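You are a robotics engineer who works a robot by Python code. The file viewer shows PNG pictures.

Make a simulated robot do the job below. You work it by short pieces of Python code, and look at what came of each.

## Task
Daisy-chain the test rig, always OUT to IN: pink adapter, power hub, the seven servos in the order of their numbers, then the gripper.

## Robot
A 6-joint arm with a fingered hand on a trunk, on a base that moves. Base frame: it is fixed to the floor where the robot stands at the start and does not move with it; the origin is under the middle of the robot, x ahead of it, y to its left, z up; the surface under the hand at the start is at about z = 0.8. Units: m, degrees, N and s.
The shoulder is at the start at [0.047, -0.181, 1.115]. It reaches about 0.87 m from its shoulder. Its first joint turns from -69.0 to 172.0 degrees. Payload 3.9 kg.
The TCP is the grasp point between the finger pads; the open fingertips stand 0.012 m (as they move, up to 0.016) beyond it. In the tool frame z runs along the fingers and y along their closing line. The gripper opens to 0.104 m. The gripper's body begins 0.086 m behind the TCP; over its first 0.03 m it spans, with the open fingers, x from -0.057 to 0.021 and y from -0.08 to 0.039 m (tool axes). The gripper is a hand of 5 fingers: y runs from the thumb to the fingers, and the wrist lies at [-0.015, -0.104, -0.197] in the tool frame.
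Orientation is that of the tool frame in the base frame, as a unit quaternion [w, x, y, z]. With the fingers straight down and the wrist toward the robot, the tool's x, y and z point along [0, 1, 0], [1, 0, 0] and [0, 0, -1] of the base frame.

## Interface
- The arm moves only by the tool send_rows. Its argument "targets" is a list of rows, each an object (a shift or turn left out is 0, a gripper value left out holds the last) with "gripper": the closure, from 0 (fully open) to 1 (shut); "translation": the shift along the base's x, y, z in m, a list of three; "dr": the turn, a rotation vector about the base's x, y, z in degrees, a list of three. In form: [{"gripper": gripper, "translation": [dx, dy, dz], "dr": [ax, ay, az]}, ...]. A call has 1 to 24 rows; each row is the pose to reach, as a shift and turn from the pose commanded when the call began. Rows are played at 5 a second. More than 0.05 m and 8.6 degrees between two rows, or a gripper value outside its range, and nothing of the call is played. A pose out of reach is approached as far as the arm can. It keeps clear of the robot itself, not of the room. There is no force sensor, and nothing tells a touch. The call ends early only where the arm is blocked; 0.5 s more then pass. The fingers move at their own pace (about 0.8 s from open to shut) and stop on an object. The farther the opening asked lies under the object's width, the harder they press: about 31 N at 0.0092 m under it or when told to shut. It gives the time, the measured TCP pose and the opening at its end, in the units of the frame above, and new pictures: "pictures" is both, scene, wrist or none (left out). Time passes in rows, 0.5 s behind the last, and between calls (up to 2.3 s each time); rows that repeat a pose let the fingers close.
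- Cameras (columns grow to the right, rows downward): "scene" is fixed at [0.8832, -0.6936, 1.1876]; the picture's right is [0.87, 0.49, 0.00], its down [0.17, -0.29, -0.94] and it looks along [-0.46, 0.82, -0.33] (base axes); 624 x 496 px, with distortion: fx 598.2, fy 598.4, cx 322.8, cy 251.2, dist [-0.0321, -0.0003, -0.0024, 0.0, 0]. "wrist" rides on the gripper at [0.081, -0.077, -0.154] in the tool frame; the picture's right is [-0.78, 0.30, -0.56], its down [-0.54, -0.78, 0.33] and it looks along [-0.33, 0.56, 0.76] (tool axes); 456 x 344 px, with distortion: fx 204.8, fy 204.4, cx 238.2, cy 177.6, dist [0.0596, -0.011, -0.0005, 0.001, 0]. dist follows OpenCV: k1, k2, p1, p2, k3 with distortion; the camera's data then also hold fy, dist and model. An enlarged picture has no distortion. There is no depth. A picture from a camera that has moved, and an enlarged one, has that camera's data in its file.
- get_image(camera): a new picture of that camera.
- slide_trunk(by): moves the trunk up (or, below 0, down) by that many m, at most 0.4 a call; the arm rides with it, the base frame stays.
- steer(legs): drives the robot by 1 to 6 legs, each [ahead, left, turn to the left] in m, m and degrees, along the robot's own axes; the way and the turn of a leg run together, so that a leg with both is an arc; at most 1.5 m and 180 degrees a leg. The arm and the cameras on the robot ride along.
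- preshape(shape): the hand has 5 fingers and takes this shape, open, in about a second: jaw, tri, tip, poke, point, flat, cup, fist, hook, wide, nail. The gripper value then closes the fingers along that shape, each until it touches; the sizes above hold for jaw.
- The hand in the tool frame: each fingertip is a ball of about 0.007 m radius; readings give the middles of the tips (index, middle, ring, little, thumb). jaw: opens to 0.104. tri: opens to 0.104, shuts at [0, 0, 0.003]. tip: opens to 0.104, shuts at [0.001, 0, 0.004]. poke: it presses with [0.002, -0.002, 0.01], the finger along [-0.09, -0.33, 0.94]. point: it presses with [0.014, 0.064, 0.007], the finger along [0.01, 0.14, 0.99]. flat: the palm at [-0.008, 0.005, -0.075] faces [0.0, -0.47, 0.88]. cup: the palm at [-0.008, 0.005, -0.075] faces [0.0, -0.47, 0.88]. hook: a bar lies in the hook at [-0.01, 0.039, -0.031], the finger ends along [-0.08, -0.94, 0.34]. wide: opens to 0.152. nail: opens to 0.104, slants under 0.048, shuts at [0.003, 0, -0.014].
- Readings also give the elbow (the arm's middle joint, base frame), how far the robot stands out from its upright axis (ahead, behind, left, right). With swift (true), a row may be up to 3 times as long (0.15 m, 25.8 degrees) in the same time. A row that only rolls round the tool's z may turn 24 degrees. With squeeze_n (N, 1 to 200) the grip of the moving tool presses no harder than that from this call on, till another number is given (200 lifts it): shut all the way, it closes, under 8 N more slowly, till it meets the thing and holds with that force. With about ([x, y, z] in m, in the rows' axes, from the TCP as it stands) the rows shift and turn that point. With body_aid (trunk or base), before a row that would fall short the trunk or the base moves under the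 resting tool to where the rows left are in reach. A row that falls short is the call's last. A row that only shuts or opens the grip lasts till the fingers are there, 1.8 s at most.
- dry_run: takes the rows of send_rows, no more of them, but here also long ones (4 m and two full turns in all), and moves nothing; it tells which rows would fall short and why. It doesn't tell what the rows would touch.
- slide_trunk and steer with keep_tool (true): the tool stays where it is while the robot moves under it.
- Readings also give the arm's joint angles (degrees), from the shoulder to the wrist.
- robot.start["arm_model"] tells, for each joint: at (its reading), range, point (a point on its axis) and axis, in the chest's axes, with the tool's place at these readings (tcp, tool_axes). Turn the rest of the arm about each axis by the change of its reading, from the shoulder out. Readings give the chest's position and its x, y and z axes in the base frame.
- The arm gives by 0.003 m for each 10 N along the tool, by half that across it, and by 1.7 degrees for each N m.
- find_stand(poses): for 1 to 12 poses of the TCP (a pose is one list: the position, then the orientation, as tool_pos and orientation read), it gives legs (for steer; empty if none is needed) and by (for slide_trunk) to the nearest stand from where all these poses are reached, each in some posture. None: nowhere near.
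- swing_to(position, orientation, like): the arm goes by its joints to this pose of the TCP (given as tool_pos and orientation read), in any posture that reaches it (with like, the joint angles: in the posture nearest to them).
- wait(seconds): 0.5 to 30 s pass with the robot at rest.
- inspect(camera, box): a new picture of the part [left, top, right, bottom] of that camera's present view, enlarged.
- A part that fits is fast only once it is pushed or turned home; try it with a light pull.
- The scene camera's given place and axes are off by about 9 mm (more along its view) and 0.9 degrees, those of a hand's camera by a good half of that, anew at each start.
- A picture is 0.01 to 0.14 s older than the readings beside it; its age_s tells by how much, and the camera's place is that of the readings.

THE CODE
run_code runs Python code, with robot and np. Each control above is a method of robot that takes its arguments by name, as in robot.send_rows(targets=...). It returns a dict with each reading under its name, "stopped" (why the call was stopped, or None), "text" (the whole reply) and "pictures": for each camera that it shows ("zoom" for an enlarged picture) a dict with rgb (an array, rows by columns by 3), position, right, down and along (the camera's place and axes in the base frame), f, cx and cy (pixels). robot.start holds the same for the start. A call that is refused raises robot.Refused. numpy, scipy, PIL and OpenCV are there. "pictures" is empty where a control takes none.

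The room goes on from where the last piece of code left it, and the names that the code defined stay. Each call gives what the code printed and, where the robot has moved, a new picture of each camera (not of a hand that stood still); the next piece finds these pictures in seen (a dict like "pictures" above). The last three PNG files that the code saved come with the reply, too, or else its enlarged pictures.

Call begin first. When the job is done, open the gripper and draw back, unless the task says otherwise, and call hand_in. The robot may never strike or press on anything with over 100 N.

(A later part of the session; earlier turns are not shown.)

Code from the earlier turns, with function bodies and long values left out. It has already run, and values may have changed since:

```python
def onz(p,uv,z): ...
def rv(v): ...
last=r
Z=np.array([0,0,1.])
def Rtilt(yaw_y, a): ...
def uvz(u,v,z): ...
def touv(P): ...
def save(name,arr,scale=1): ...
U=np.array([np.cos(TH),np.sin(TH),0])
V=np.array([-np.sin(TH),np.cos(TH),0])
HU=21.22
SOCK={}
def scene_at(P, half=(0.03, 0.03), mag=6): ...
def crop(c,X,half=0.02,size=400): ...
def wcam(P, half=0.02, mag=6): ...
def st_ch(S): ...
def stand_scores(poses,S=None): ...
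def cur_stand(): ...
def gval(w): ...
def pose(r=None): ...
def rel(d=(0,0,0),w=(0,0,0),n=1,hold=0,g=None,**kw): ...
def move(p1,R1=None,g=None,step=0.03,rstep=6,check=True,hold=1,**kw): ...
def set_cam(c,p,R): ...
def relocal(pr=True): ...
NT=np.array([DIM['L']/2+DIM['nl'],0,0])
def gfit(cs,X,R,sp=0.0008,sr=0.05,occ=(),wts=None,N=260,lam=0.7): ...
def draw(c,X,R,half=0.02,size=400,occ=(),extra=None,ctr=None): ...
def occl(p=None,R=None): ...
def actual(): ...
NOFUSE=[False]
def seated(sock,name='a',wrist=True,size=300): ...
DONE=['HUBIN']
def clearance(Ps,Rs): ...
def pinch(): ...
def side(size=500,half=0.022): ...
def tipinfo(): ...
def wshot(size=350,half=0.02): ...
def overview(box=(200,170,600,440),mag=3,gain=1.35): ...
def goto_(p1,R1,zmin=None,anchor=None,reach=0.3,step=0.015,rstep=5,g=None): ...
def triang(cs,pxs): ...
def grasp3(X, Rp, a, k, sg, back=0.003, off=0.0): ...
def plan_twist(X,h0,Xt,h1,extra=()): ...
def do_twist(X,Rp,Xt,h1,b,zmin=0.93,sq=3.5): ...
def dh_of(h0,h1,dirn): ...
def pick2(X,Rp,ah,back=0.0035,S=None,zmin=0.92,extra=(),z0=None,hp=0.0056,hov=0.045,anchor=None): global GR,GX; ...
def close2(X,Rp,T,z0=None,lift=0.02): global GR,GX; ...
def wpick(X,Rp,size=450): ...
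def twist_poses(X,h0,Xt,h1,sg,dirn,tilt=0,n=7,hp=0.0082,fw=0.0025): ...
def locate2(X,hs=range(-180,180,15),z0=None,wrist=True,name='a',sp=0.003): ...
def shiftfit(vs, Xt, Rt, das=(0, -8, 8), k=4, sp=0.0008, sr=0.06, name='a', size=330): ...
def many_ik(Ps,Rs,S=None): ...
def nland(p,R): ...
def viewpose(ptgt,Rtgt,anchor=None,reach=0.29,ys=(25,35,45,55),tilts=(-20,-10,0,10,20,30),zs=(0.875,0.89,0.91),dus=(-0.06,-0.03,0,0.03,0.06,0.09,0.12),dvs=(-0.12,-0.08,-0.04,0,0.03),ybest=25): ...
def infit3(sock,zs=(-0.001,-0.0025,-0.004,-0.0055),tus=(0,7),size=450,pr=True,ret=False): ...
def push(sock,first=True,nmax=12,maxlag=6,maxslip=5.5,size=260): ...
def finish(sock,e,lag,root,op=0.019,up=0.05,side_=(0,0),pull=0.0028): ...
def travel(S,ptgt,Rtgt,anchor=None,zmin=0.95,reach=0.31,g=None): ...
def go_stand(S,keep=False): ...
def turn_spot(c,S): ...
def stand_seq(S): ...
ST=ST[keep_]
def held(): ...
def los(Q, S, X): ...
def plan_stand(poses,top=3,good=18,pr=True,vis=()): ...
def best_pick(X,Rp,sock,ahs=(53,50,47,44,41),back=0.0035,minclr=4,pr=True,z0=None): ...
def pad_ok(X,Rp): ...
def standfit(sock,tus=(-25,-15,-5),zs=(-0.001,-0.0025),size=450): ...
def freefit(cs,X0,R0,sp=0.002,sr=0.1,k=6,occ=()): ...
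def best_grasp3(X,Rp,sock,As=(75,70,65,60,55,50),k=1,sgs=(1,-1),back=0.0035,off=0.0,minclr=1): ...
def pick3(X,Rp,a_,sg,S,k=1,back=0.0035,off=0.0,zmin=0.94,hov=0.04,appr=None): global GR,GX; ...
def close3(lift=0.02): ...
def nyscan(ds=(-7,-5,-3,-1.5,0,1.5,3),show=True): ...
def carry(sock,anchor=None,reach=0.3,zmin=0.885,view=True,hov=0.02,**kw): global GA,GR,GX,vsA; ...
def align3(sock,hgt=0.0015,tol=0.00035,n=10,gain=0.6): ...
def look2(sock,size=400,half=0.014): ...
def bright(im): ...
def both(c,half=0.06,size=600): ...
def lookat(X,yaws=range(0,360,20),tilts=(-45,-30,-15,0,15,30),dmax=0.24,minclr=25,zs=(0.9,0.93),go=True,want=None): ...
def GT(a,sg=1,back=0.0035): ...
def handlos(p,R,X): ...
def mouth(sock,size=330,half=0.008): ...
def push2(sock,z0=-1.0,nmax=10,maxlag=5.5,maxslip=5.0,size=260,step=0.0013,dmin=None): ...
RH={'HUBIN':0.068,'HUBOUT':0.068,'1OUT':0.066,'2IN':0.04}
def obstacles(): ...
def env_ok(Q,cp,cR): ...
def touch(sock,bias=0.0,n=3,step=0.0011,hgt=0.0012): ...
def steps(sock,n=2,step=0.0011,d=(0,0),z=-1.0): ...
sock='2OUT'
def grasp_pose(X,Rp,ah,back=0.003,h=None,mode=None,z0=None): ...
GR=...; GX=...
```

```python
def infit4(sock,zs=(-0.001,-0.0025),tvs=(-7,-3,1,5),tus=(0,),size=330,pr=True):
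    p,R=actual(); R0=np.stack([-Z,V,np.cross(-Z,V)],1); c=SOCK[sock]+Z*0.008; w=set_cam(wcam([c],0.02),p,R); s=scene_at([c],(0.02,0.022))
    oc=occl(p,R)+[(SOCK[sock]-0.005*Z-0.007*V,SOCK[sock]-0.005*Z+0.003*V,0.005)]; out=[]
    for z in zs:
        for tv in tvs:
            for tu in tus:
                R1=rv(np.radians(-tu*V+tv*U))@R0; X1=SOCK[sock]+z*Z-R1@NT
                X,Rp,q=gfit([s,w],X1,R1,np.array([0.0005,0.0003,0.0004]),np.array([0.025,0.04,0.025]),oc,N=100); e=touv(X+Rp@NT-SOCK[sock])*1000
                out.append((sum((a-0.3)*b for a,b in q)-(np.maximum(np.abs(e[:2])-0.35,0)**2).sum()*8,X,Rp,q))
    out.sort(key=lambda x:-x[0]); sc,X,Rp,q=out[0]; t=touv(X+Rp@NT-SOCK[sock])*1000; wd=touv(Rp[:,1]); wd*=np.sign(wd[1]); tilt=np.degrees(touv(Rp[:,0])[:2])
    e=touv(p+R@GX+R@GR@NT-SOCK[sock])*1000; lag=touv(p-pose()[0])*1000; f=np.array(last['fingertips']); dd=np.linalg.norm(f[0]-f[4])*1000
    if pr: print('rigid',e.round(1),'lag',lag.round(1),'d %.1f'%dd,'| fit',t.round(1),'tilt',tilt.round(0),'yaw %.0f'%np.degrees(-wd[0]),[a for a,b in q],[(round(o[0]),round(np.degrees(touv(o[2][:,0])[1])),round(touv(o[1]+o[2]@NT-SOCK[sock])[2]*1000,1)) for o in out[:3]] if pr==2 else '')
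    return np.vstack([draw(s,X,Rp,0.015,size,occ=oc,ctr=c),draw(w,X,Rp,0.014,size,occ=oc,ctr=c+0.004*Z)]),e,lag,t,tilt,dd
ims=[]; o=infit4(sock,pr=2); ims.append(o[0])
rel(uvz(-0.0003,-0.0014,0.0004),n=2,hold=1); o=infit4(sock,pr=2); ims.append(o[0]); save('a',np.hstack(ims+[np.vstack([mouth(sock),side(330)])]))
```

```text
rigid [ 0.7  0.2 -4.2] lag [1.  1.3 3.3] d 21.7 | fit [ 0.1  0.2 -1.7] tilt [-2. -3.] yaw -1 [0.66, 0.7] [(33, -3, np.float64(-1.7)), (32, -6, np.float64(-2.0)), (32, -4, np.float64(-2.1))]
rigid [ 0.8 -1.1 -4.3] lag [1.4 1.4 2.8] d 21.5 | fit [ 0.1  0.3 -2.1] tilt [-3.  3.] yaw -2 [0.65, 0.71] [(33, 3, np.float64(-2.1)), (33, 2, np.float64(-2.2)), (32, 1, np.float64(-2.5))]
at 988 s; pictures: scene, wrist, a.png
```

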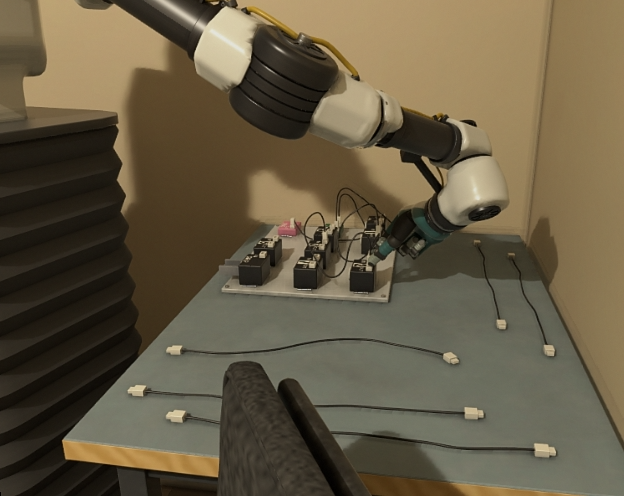

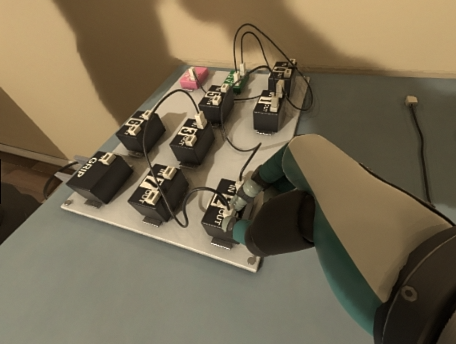

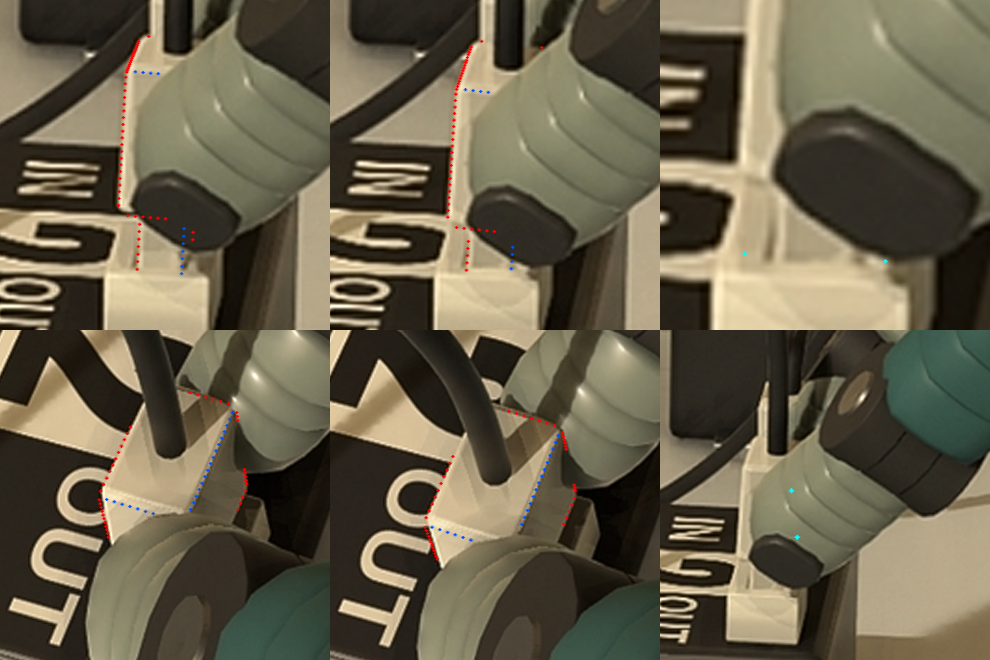

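```python
def push3(sock,t,tilt,nmax=10,maxlag=5.8,maxslip=5.5,size=260,step=0.0012,dmin=None):
    NOFUSE[0]=True; ims=[]; home=0; T=abs(GR[1,2])>abs(GR[1,1]); dmin=(15 if T else 18.5) if dmin is None else dmin
    for k in range(nmax):
        d=-step*Z+uvz(*np.clip(0.15*np.array(tilt),-0.6,0.6),0)/1000
        rel(d,n=2,hold=1); z=t[2]/1000
        im,e,lag,t,tilt,dd=infit4(sock,zs=sorted({max(z-x,-0.006) for x in (0.0003,0.002)}),tvs=(-4,0,4),size=size); ims.append(im)
        if t[2]<-5.3 and e[2]<-6.3: home+=1
        if home>=2 or (home and lag[2]>4.2) or lag[2]>maxlag or dd<dmin or t[2]-e[2]>maxslip: break
    idx=sorted(set(np.linspace(0,len(ims)-1,min(6,len(ims))).round().astype(int))); save('a',np.hstack([ims[i] for i in idx])); print('home',home); return e,lag,home,t,tilt
e,lag,home,t,tilt=push3(sock,o[3],o[4]*[1.3,0.7])
```

```text
rigid [ 0.6 -0.7 -5.2] lag [1.8 1.5 3.1] d 21.5 | fit [ 0.1  0.3 -2.8] tilt [-2.  3.] yaw -2 [0.65, 0.71] 
rigid [-0.2 -0.6 -5.6] lag [1.3 1.2 3.9] d 21.5 | fit [ 0.1  0.2 -3.2] tilt [1. 2.] yaw -1 [0.68, 0.71] 
rigid [ 0.4 -0.8 -6.4] lag [1.7 0.7 4.3] d 21.5 | fit [ 0.1  0.4 -3.7] tilt [-2.  3.] yaw -2 [0.67, 0.73] 
rigid [-0.  -0.6 -8.6] lag [1.6 0.4 3.3] d 20.3 | fit [-0.  -0.3 -5.8] tilt [-1.  0.] yaw -2 [0.68, 0.71] 
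rigid [ 0.2 -0.5 -9.2] lag [1.9 0.5 3.9] d 20.3 | fit [-0.1  0.4 -6.3] tilt [-1.  3.] yaw -2 [0.68, 0.71] 
home 2
at 991 s; pictures: scene, wrist, a.png
```

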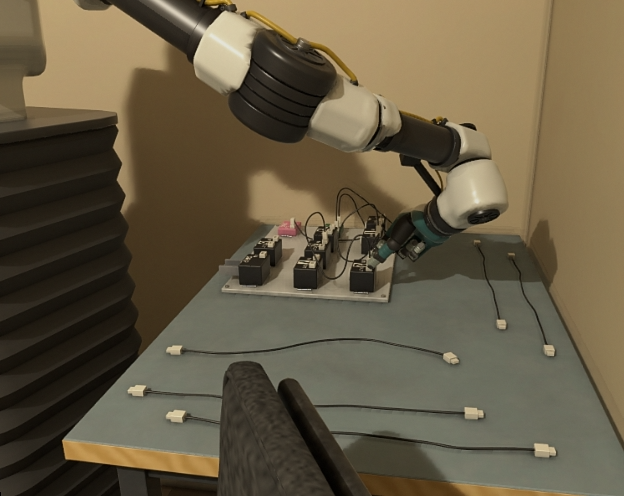

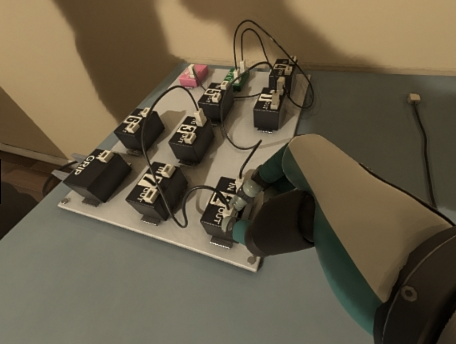

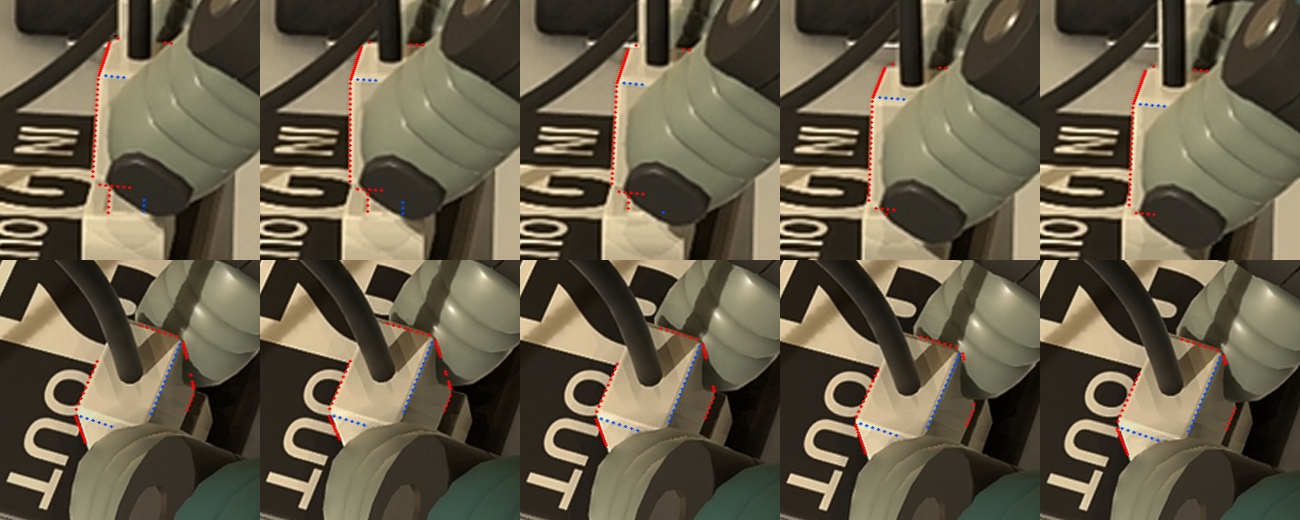

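```python
RH['2OUT']=0.045; finish(sock,e,lag,True,op=0.018,up=0.05,side_=(0.02,0)); print(DONE); save('a',overview((200,170,600,400),3))
```

```text
rigid [-0.6 -0.1 -5.9] lag [-0.4  0.5 -0.7] d 23.2 | fit [ 0.3  0.3 -6. ] tilt [4. 3.] yaw -0 [0.69, 0.67]
2OUT tip [ 0.09 -0.26 -6.  ] tilt [ 2.2 -1.6] [(0.69, 86), (0.73, 86)]
['HUBIN', 'LINKOUT', 'HUBOUT', '1IN', '1OUT', '2IN', '3IN', '2OUT']
at 1000 s; pictures: scene, wrist, b.png, a.png
```

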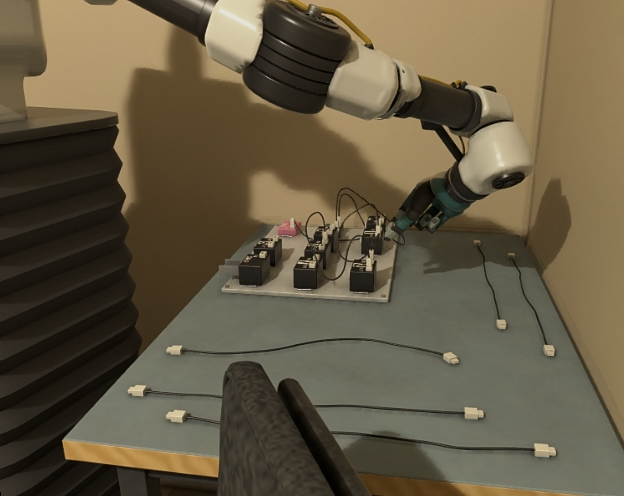

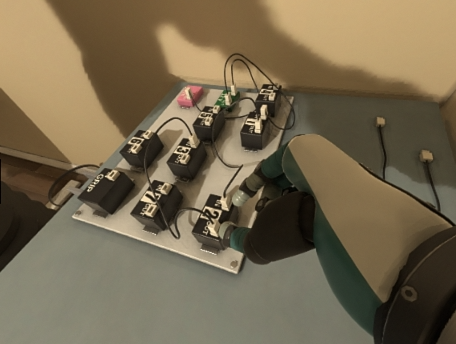

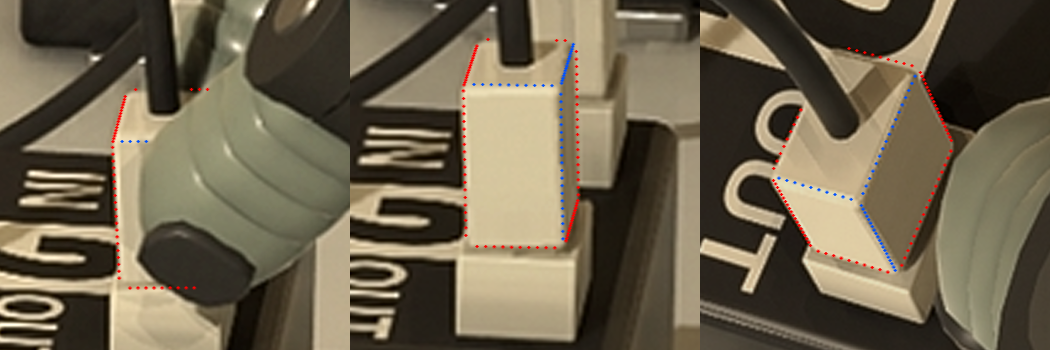

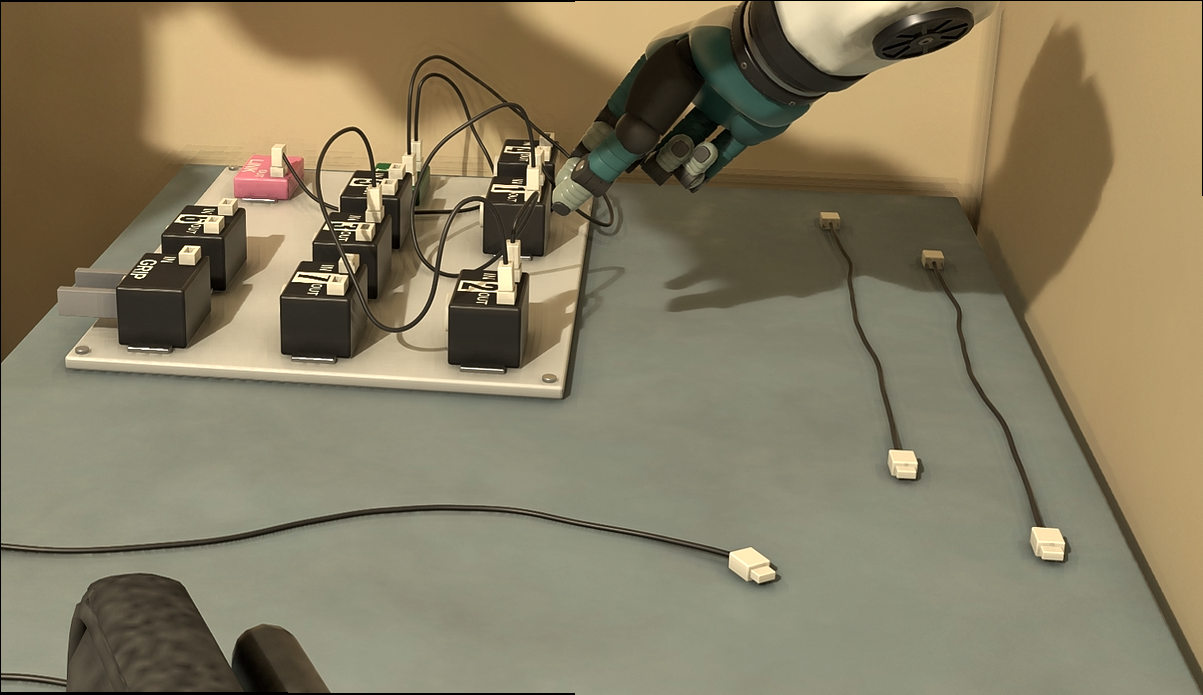

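```python
c=(SOCK['4IN']+SOCK['4OUT'])/2
P,R=c+uvz(0.04,-0.02,0.11),Rtilt(HU+60,-10); S,sc,Qs=plan_stand([(P,R)],2)
if sc>4 and np.abs(S-cur_stand()).max()<0.01: goto_(P,R,zmin=0.95)
else: travel(S,P,R); goto_(P,R,zmin=0.95)
relocal(); save('a',both(c+0.01*Z,0.1,700))
```

```text
feasible 234 current 37
   [-0.042 -0.213 94.9    0.2  ] 37 [[31, 29, 76, 30, -70, 10]]
   [-0.045 -0.218 95.     0.2  ] 37 [[32, 28, 74, 30, -70, 9]]
reloc [ 0.1 -0.4  0.4] 9 0.08
at 1005 s; pictures: scene, wrist, a.png
```

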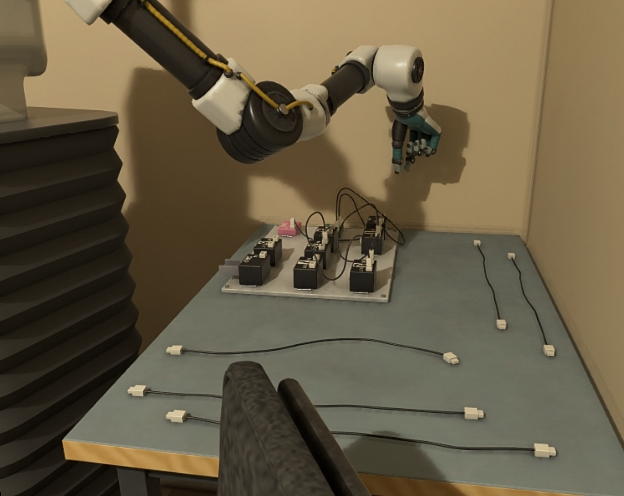

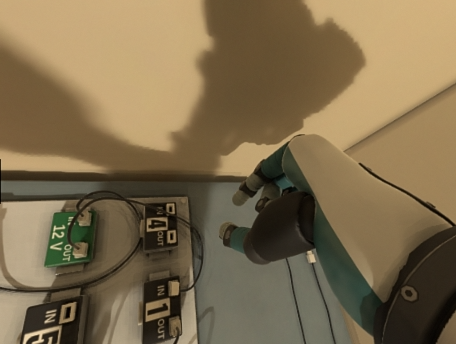

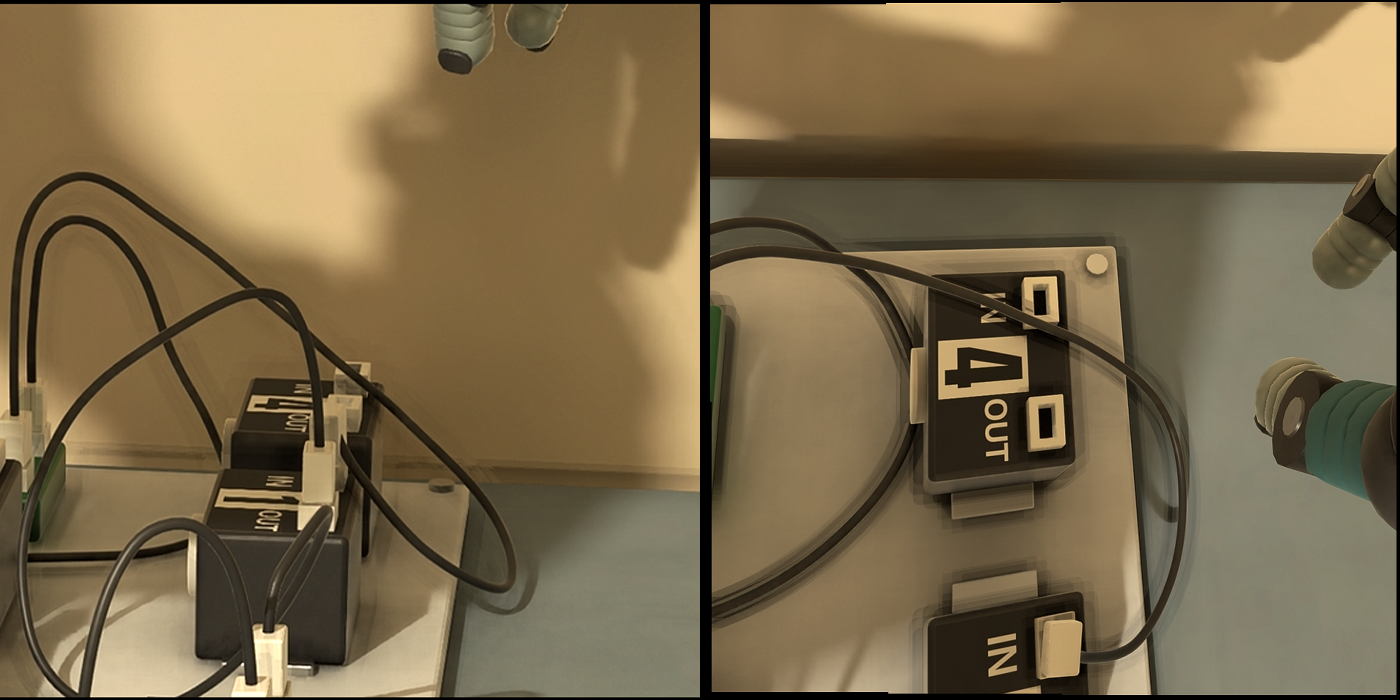

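```python
def views(c,half,size=700):
    p,R=pose(); s=scene_at([c],(half,half)); w=set_cam(wcam([c],half),p,R); return crop(s,c,half,size),crop(w,c,half,size)
def rays(c,px):
    d=onz(c,[tuple(x) for x in px],c['position'][2]-0.1)-c['position']; return d/np.linalg.norm(d,axis=1)[:,None]
def curve3(kA,pA,kB,pB):
    pB=np.array(pB,float); t=np.linspace(0,len(pB)-1,300); pB=np.stack([np.interp(t,range(len(pB)),pB[:,i]) for i in (0,1)],1); dA=rays(kA,pA); dB=rays(kB,pB); o=kB['position']-kA['position']; out=[]
    for d in dA:
        n=np.cross(d,dB); dist=np.abs(n@o)/np.linalg.norm(n,axis=1); j=dist.argmin(); s=np.cross(o,dB[j])@n[j]/(n[j]@n[j]); out.append(np.r_[touv(kA['position']+s*d),dist[j]*1000])
    return np.array(out)
kS,kW=views(c+0.01*Z,0.1)
C=curve3(kS,[(130,195),(190,232),(250,275),(300,322),(350,366),(400,415),(450,470),(495,530)],kW,np.array([(712,265),(760,250),(830,255),(900,272),(960,295),(1020,320),(1080,347),(1130,375),(1168,420),(1185,470),(1182,540)])-[700,0]); print(C.round(4))
```

```text
[[0.4289 0.2595 0.9005 0.1347]
 [0.4464 0.2598 0.8901 0.1985]
 [0.4644 0.2564 0.8788 0.0967]
 [0.4794 0.2531 0.8663 0.151 ]
 [0.4944 0.2486 0.855  0.2494]
 [0.5094 0.2443 0.8422 0.1827]
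 [0.5244 0.2396 0.8278 0.0145]
 [0.5392 0.1939 0.8247 0.0225]]
at 1005 s; pictures: 4705_zoom.png, 4706_zoom.png, 4707_zoom.png
```

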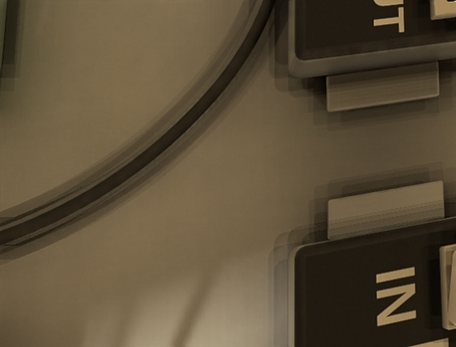

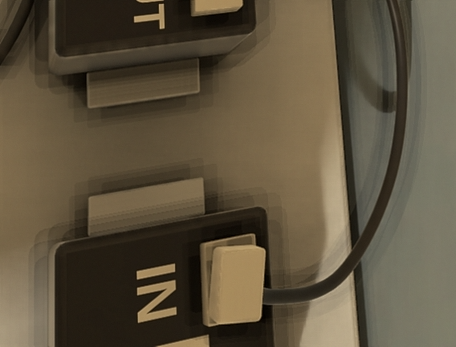

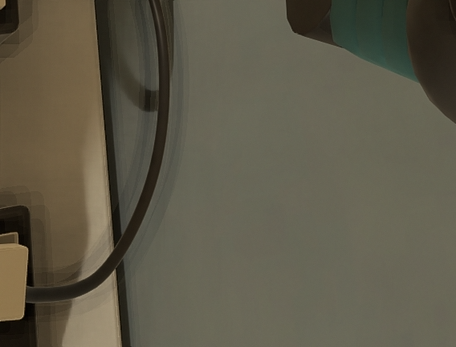

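```python
R=Rtilt(HU+90,-35); Pc=uvz(0.468,0.2555,0.876); P=Pc+0.014*R[:,2]; print(touv(P),clearance([P],[R]))
P2=P+0.016*Z; P3=P2+uvz(0.004,-0.067,0); P4=P3-0.016*Z; print([clearance([x],[R]) for x in (P2,P3,P4)])
S,sc,Qs=plan_stand([(P,R),(P3,R),(P-0.05*R[:,2],R)],1)
travel(S,P-0.05*R[:,2],R,g=gval(0.02)); goto_(P-0.05*R[:,2],R,zmin=0.9,g=gval(0.02)); relocal(); move(P,R,step=0.012); a=wshot(400); rel(g=1.0,squeeze_n=3); rel(hold=2); print(tipinfo())
save('a',both(Pc,0.06,500))
```

```text
[0.46   0.2555 0.8645] (13.0, '4IN', 12)
[(28.7, '4IN', 12), (6.9, '1OUTroot', 7), (3.1, '1OUTroot', 7)]
feasible 86 current -99
   [ 0.015 -0.17  95.     0.2  ] 32 [[31, 26, 57, 69, -74, -25], [35, 30, 57, 70, -78, -23]]
ride [0.5  0.19 0.97] -> [0.57 0.23 0.97]
STOPPED: stopped in leg 1: the robot was blocked (the scanner: something stands in the base's way); the commanded pose is now the measured one
Traceback (most recent call last):
  File "code73", line 23, in travel
    jmove(p,R,q1=QL[i],zmin=zmin-0.01,g=g,cost_fn=tether(anchor,reach)); go_stand(S)
                                                                         ~~~~~~~~^^^
  File "code210", line 16, in go_stand
    to(S[0],S[1])
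    ~~^^^^^^^^^^^
  File "code210", line 12, in to
    if np.hypot(*l[:2])>0.006: run(robot.steer(legs=[l],**kw))
                               ~~~^^^^^^^^^^^^^^^^^^^^^^^^^^^^
  File "code210", line 6, in run
    if r['stopped']: raise RuntimeError('base stopped: '+str(r['stopped']))
                     ^^^^^^^^^^^^^^^^^^^^^^^^^^^^^^^^^^^^^^^^^^^^^^^^^^^^^^
RuntimeError: base stopped: stopped in leg 1: the robot was blocked (the scanner: something stands in the base's way); the commanded pose is now the measured one
at 1011 s; pictures: scene, wrist
```

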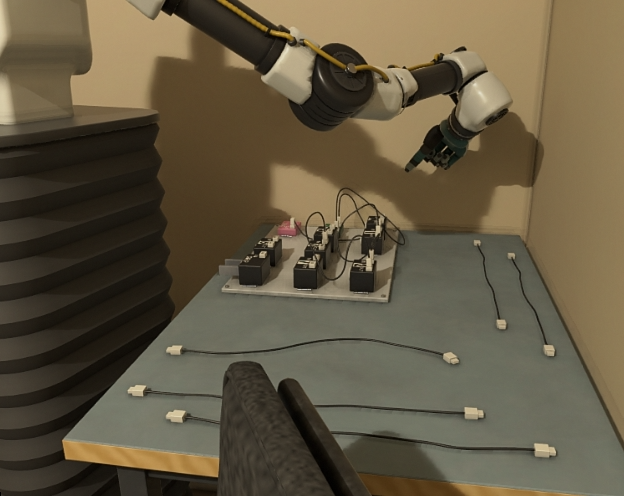

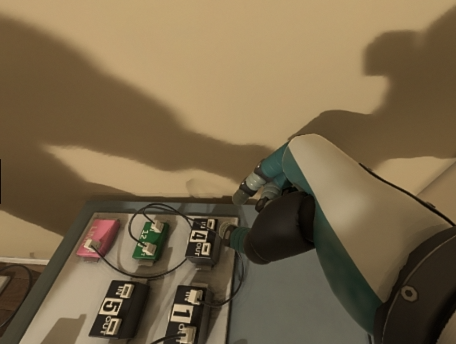

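```python
print(cur_stand().round(3)); print(len(ST),[np.unique(ST[:,i]).round(3) for i in range(4)])
m=ST[:,0]>-0.014; print(np.unique(ST[m][:,:3],axis=0).round(3).tolist())
print({k:last[k] for k in last if 'out' in k or 'stand' in k})
```

```text
[ 0.003 -0.178 94.9    0.199]
819 [array([-0.16 , -0.12 , -0.08 , -0.045, -0.015,  0.015]), array([-0.36 , -0.312, -0.265, -0.218, -0.17 , -0.123, -0.075, -0.028]), array([ 25.,  35.,  45.,  55.,  65.,  75.,  85.,  95., 105., 115.]), array([0. , 0.1, 0.2])]
[[0.015, -0.218, 95.0], [0.015, -0.218, 105.0], [0.015, -0.218, 115.0], [0.015, -0.17, 95.0], [0.015, -0.17, 105.0], [0.015, -0.17, 115.0], [0.015, -0.123, 95.0], [0.015, -0.123, 105.0], [0.015, -0.123, 115.0]]
{'stands out': [0.591, 0.296, 0.284, 0.625]}
at 1011 s; pictures: none, as the robot has not moved
```

```python
m=ST[:,0]<-0.014; ST=ST[m]; STp,STR=st_ch(ST)
S,sc,Qs=plan_stand([(P,R),(P3,R),(P-0.05*R[:,2],R)],3)
Sx=np.array([-0.015,-0.175,95,0.2]); print(stand_scores([(P,R),(P3,R),(P-0.05*R[:,2],R)],Sx[None])[0])
if stand_scores([(P,R),(P3,R),(P-0.05*R[:,2],R)],Sx[None])[0][0]>8: go_stand(Sx)
goto_(P-0.05*R[:,2],R,zmin=0.9,g=gval(0.02)); relocal(); move(P,R,step=0.012); rel(g=1.0,squeeze_n=3); rel(hold=2); print(tipinfo())
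save('a',both(Pc,0.06,500))
```

```text
feasible 75 current 24
   [ 0.003 -0.178 94.9    0.199] 24 [[36, 26, 49, 68, -74, -29], [40, 29, 49, 69, -79, -27]]
   [-0.015 -0.123 95.     0.2  ] 30 [[26, 33, 61, 76, -75, -26], [29, 36, 61, 78, -79, -24]]
   [ -0.015  -0.17  105.      0.2  ] 23 [[21, 41, 59, 85, -68, -25], [25, 45, 58, 86, -72, -24]]
[13.6662]
stand [-0.013 -0.175 94.9    0.199]
reloc [-0.1  0.5 -0.2] 6 0.09
idx [0.8, 4.8, 3.6] th [-0.4, -6.1, 2.6] d 11.0 w 0.0
at 1018 s; pictures: scene, wrist, a.png
```

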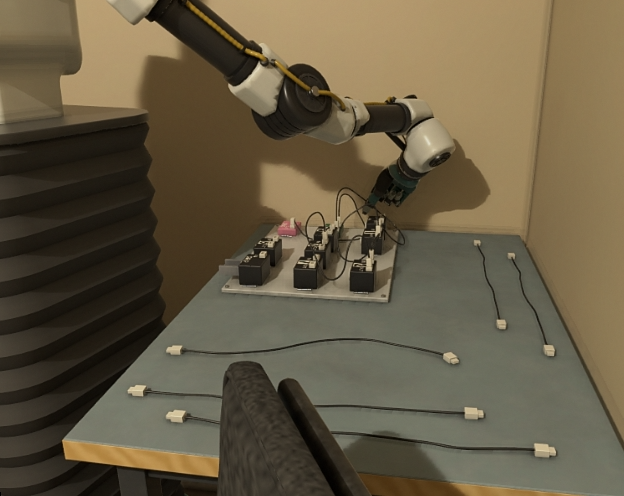

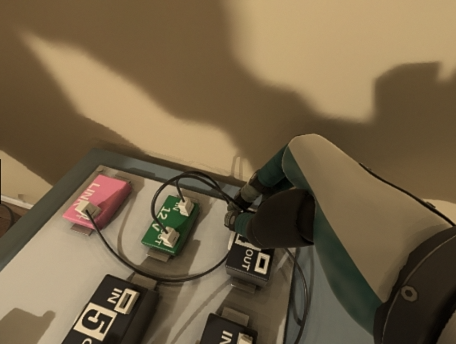

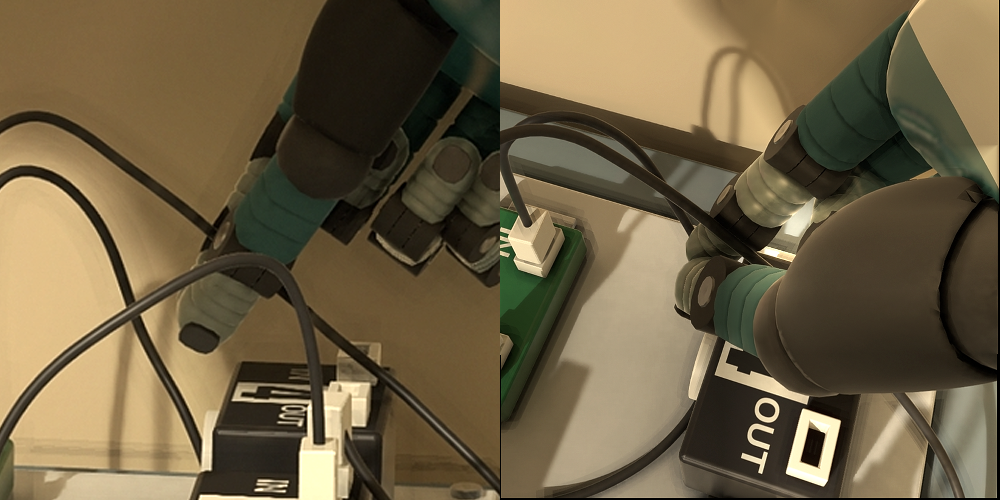

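```python
move(P+0.026*Z+0.006*U,R,step=0.01); P3=P+uvz(0.008,-0.068,0.026); move(P3,R,step=0.012); a=both(uvz(0.49,0.21,0.86),0.08,500); move(P3-0.024*Z,R,step=0.01); b=both(uvz(0.49,0.21,0.86),0.08,500); save('a',np.vstack([a,b]))
```

```text
at 1023 s; pictures: scene, wrist, a.png
```

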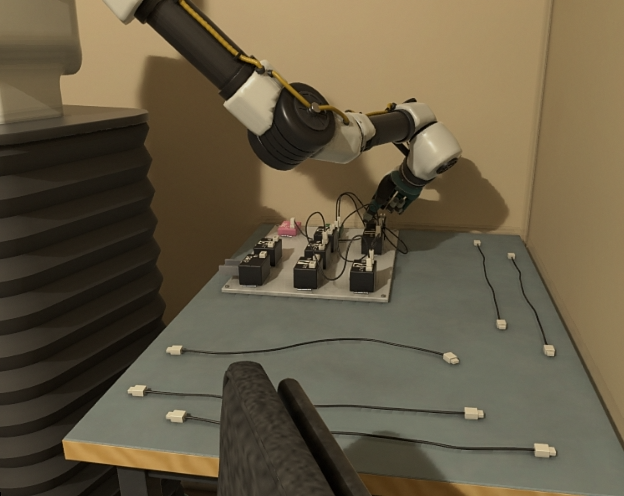

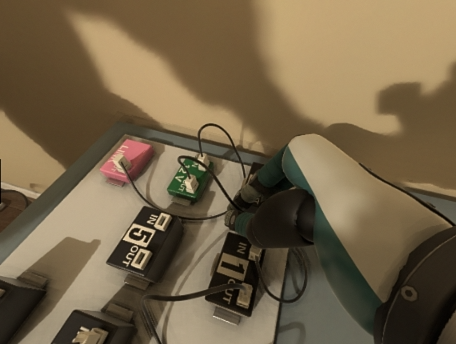

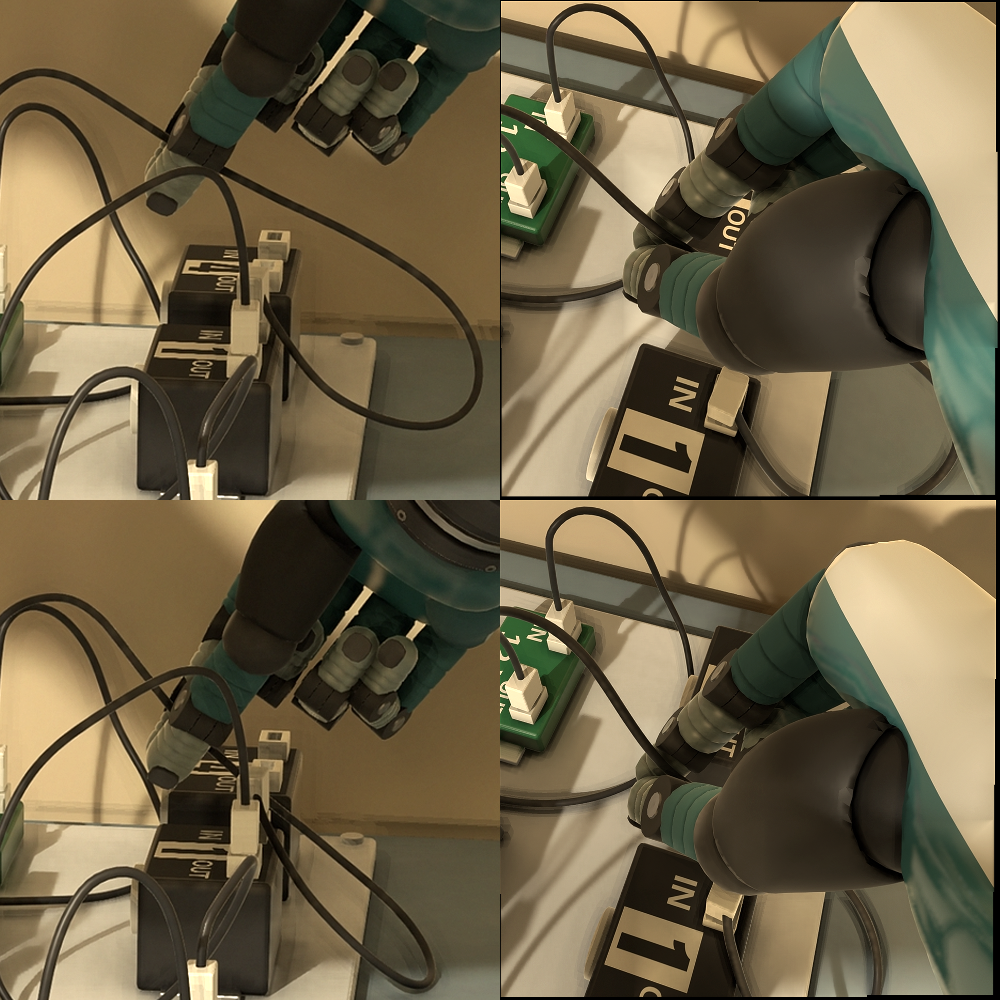

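```python
rel(g=gval(0.012),hold=2,squeeze_n=7); p,R=pose(); move(p+uvz(0.03,0.01,0.045),R); p,R=pose(); goto_(p+uvz(0.03,0.02,0.04),Rtilt(HU+70,-15)); relocal(); save('a',both(uvz(0.49,0.21,0.86),0.09,650))
```

```text
reloc [0.3 0.2 0.2] 11 0.13
at 1027 s; pictures: scene, wrist, a.png
```

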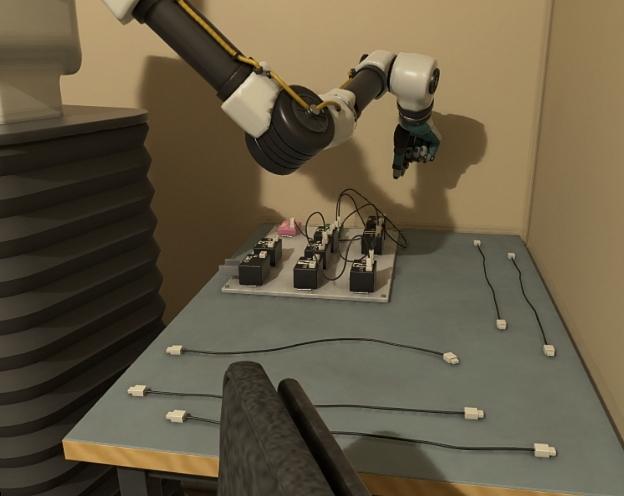

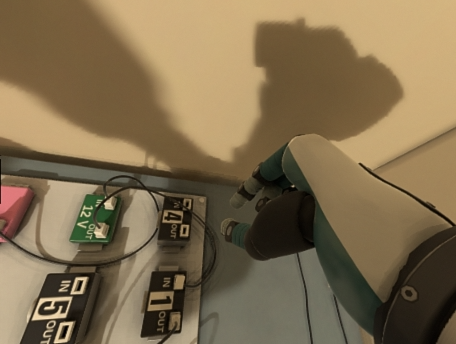

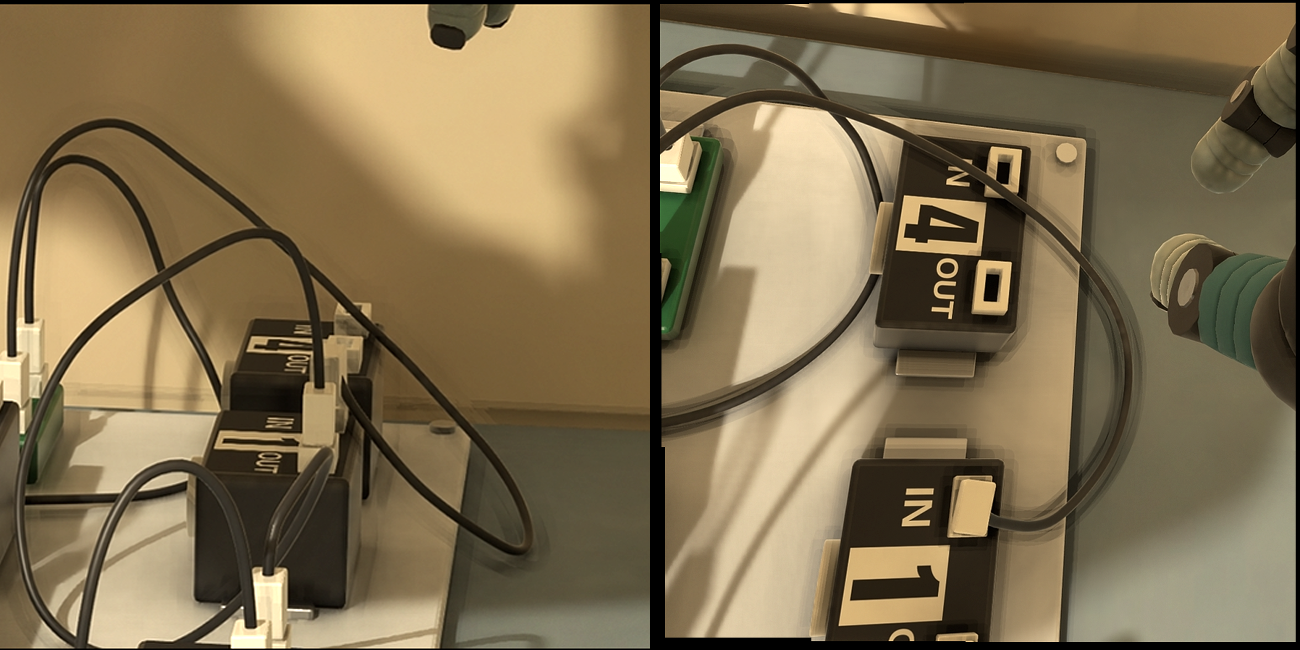

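```python
kS,kW=views(uvz(0.49,0.21,0.86),0.09,650)
C=curve3(kS,[(200,175),(250,215),(300,260),(350,308),(400,355)],kW,np.array([(662,140),(720,105),(780,95),(850,110),(920,142),(980,178),(1030,210),(1080,255),(1115,310)])-[650,0]); print(C.round(4))
R=Rtilt(HU+90,-35); Pc=uvz(*C[1,:3]); P=Pc+0.014*R[:,2]
W=[P,P+uvz(0.006,0,0.026),uvz(0.49,0.288,0.885),uvz(0.52,0.29,0.86),uvz(0.522,0.29,0.825)]; print([(touv(x).round(3),clearance([x],[R])) for x in W])
Sx=cur_stand(); print(stand_scores([(x,R) for x in W],Sx[None])[0]); S,sc,Qs=plan_stand([(x,R) for x in W],3); save('a',np.hstack([kS['rgb'],kW['rgb']])[::2,::2])
```

```text
[[0.4499 0.2569 0.8899 0.1025]
 [0.4646 0.2559 0.8789 0.007 ]
 [0.4794 0.2539 0.8667 0.079 ]
 [0.4942 0.2511 0.8539 0.0102]
 [0.5091 0.2466 0.8418 0.1579]]
[(array([0.457, 0.256, 0.867]), (15.9, '4IN', 12)), (array([0.463, 0.256, 0.893]), (41.7, '4IN', 12)), (array([0.49 , 0.288, 0.885]), (12.0, 'lwall', 1)), (array([0.52, 0.29, 0.86]), (10.0, 'lwall', 1)), (array([0.522, 0.29 , 0.825]), (10.0, 'lwall', 1))]
[-99.]
feasible 18 current -99
   [-0.015 -0.123 95.     0.1  ] 18 [[22, 43, 85, 83, -77, -7], [46, 35, 43, 73, -82, -32]]
   [-0.015 -0.075 95.     0.1  ] 22 [[10, 53, 93, 93, -69, -7], [32, 42, 60, 83, -81, -25]]
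   [-0.045 -0.075 95.     0.1  ] 19 [[15, 53, 85, 94, -73, -11], [42, 40, 44, 79, -84, -34]]
at 1027 s; pictures: a.png
```

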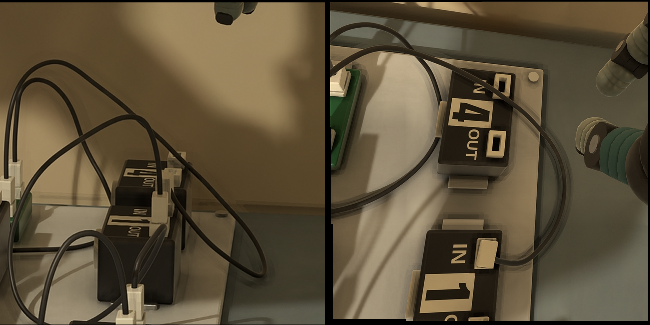

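```python
R2=Rtilt(HU+75,-20); R3=Rtilt(HU+60,-10)
W=[(P,R),(P+uvz(0.006,0,0.026),R),(uvz(0.485,0.288,0.888),R2),(uvz(0.515,0.29,0.865),R3),(uvz(0.522,0.29,0.828),R3)]
print([clearance([a],[b]) for a,b in W],[round(stand_scores([w],cur_stand()[None])[0][0]) for w in W])
if stand_scores(W,cur_stand()[None])[0][0]>5 and min(clearance([a],[b])[0] for a,b in W)>3:
    goto_(P-0.05*R[:,2],R,zmin=0.9,g=gval(0.02)); relocal(); move(P,R,step=0.012); rel(g=1.0,squeeze_n=3); rel(hold=2); print(tipinfo())
    for w in W[1:4]: move(*w,step=0.01)
    save('a',both(uvz(0.49,0.25,0.86),0.08,600))
```

```text
[(15.9, '4IN', 12), (41.7, '4IN', 12), (15.6, 'lwall', 1), (16.4, 'lwall', 1), (-2.4, '4', 4)] [20, 26, 37, 37, 29]
at 1027 s; pictures: none, as the robot has not moved
```

```python
R2=Rtilt(HU+80,-20); R3=Rtilt(HU+80,-12)
W=[(P,R),(P+uvz(0.006,0,0.026),R),(uvz(0.485,0.288,0.888),R2),(uvz(0.515,0.29,0.865),R3),(uvz(0.526,0.29,0.828),R3)]
print([clearance([a],[b]) for a,b in W],[round(stand_scores([w],cur_stand()[None])[0][0]) for w in W])
if stand_scores(W,cur_stand()[None])[0][0]>5 and min(clearance([a],[b])[0] for a,b in W)>3:
    goto_(P-0.05*R[:,2],R,zmin=0.9,g=gval(0.02)); relocal(); move(P,R,step=0.012); rel(g=1.0,squeeze_n=3); rel(hold=2); print(tipinfo())
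    for w in W[1:4]: move(*w,step=0.01)
    save('a',both(uvz(0.49,0.25,0.86),0.08,600))
```

```text
[(15.9, '4IN', 12), (41.7, '4IN', 12), (14.1, 'lwall', 1), (11.3, 'lwall', 1), (10.9, '4', 4)] [20, 26, 36, 28, 10]
reloc [-0.7  0.  -0.1] 6 0.09
idx [1.8, 2.8, 3.8] th [0.3, -8.4, 4.1] d 11.3 w 0.0
at 1037 s; pictures: scene, wrist, a.png
```

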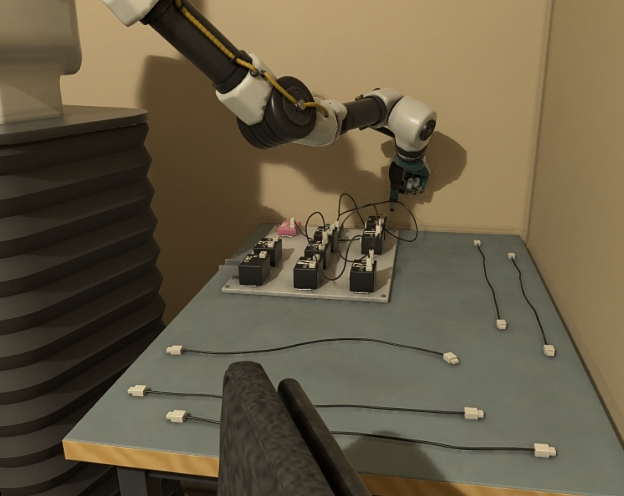

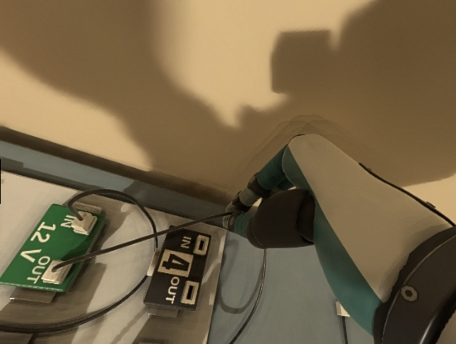

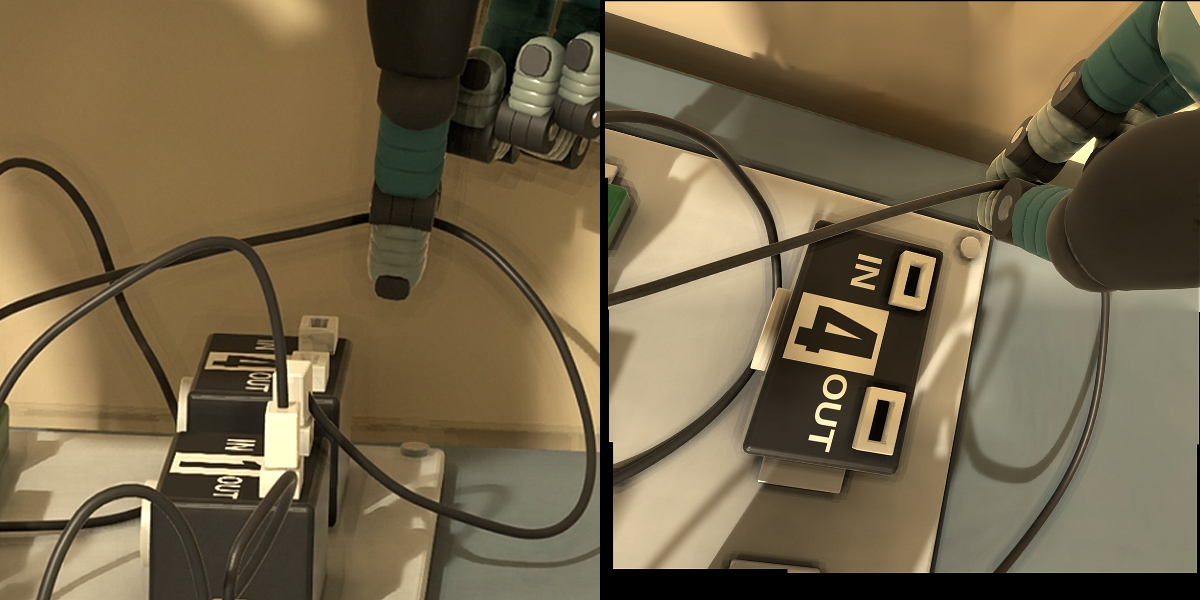

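```python
move(uvz(0.519,0.29,0.838),R3,step=0.01); print(clearance([uvz(0.519,0.29,0.838)],[R3])); rel(g=gval(0.018),hold=3,squeeze_n=7); a=both(uvz(0.49,0.25,0.86),0.08,500)
p,R=pose(); move(p+uvz(0.0,-0.004,0.06),R); move(p+uvz(0.01,-0.04,0.1),Rtilt(HU+70,-10)); relocal(); save('a',np.vstack([a,both(uvz(0.47,0.24,0.86),0.1,500)])); seated('HUBOUT','b'); seated('1IN','c')
```

```text
(5.6, '4', 4)
reloc [0.1 1.1 0.8] 9 0.09
HUBOUT tip [-0.26 -0.14 -5.82] tilt [-4.  -1.7] [(0.58, 86), (0.65, 76)]
1IN tip [-0.1   0.   -5.76] tilt [0.4 1.4] [(0.45, 86), (0.54, 76)]
at 1042 s; pictures: scene, wrist, a.png, b.png, c.png
```

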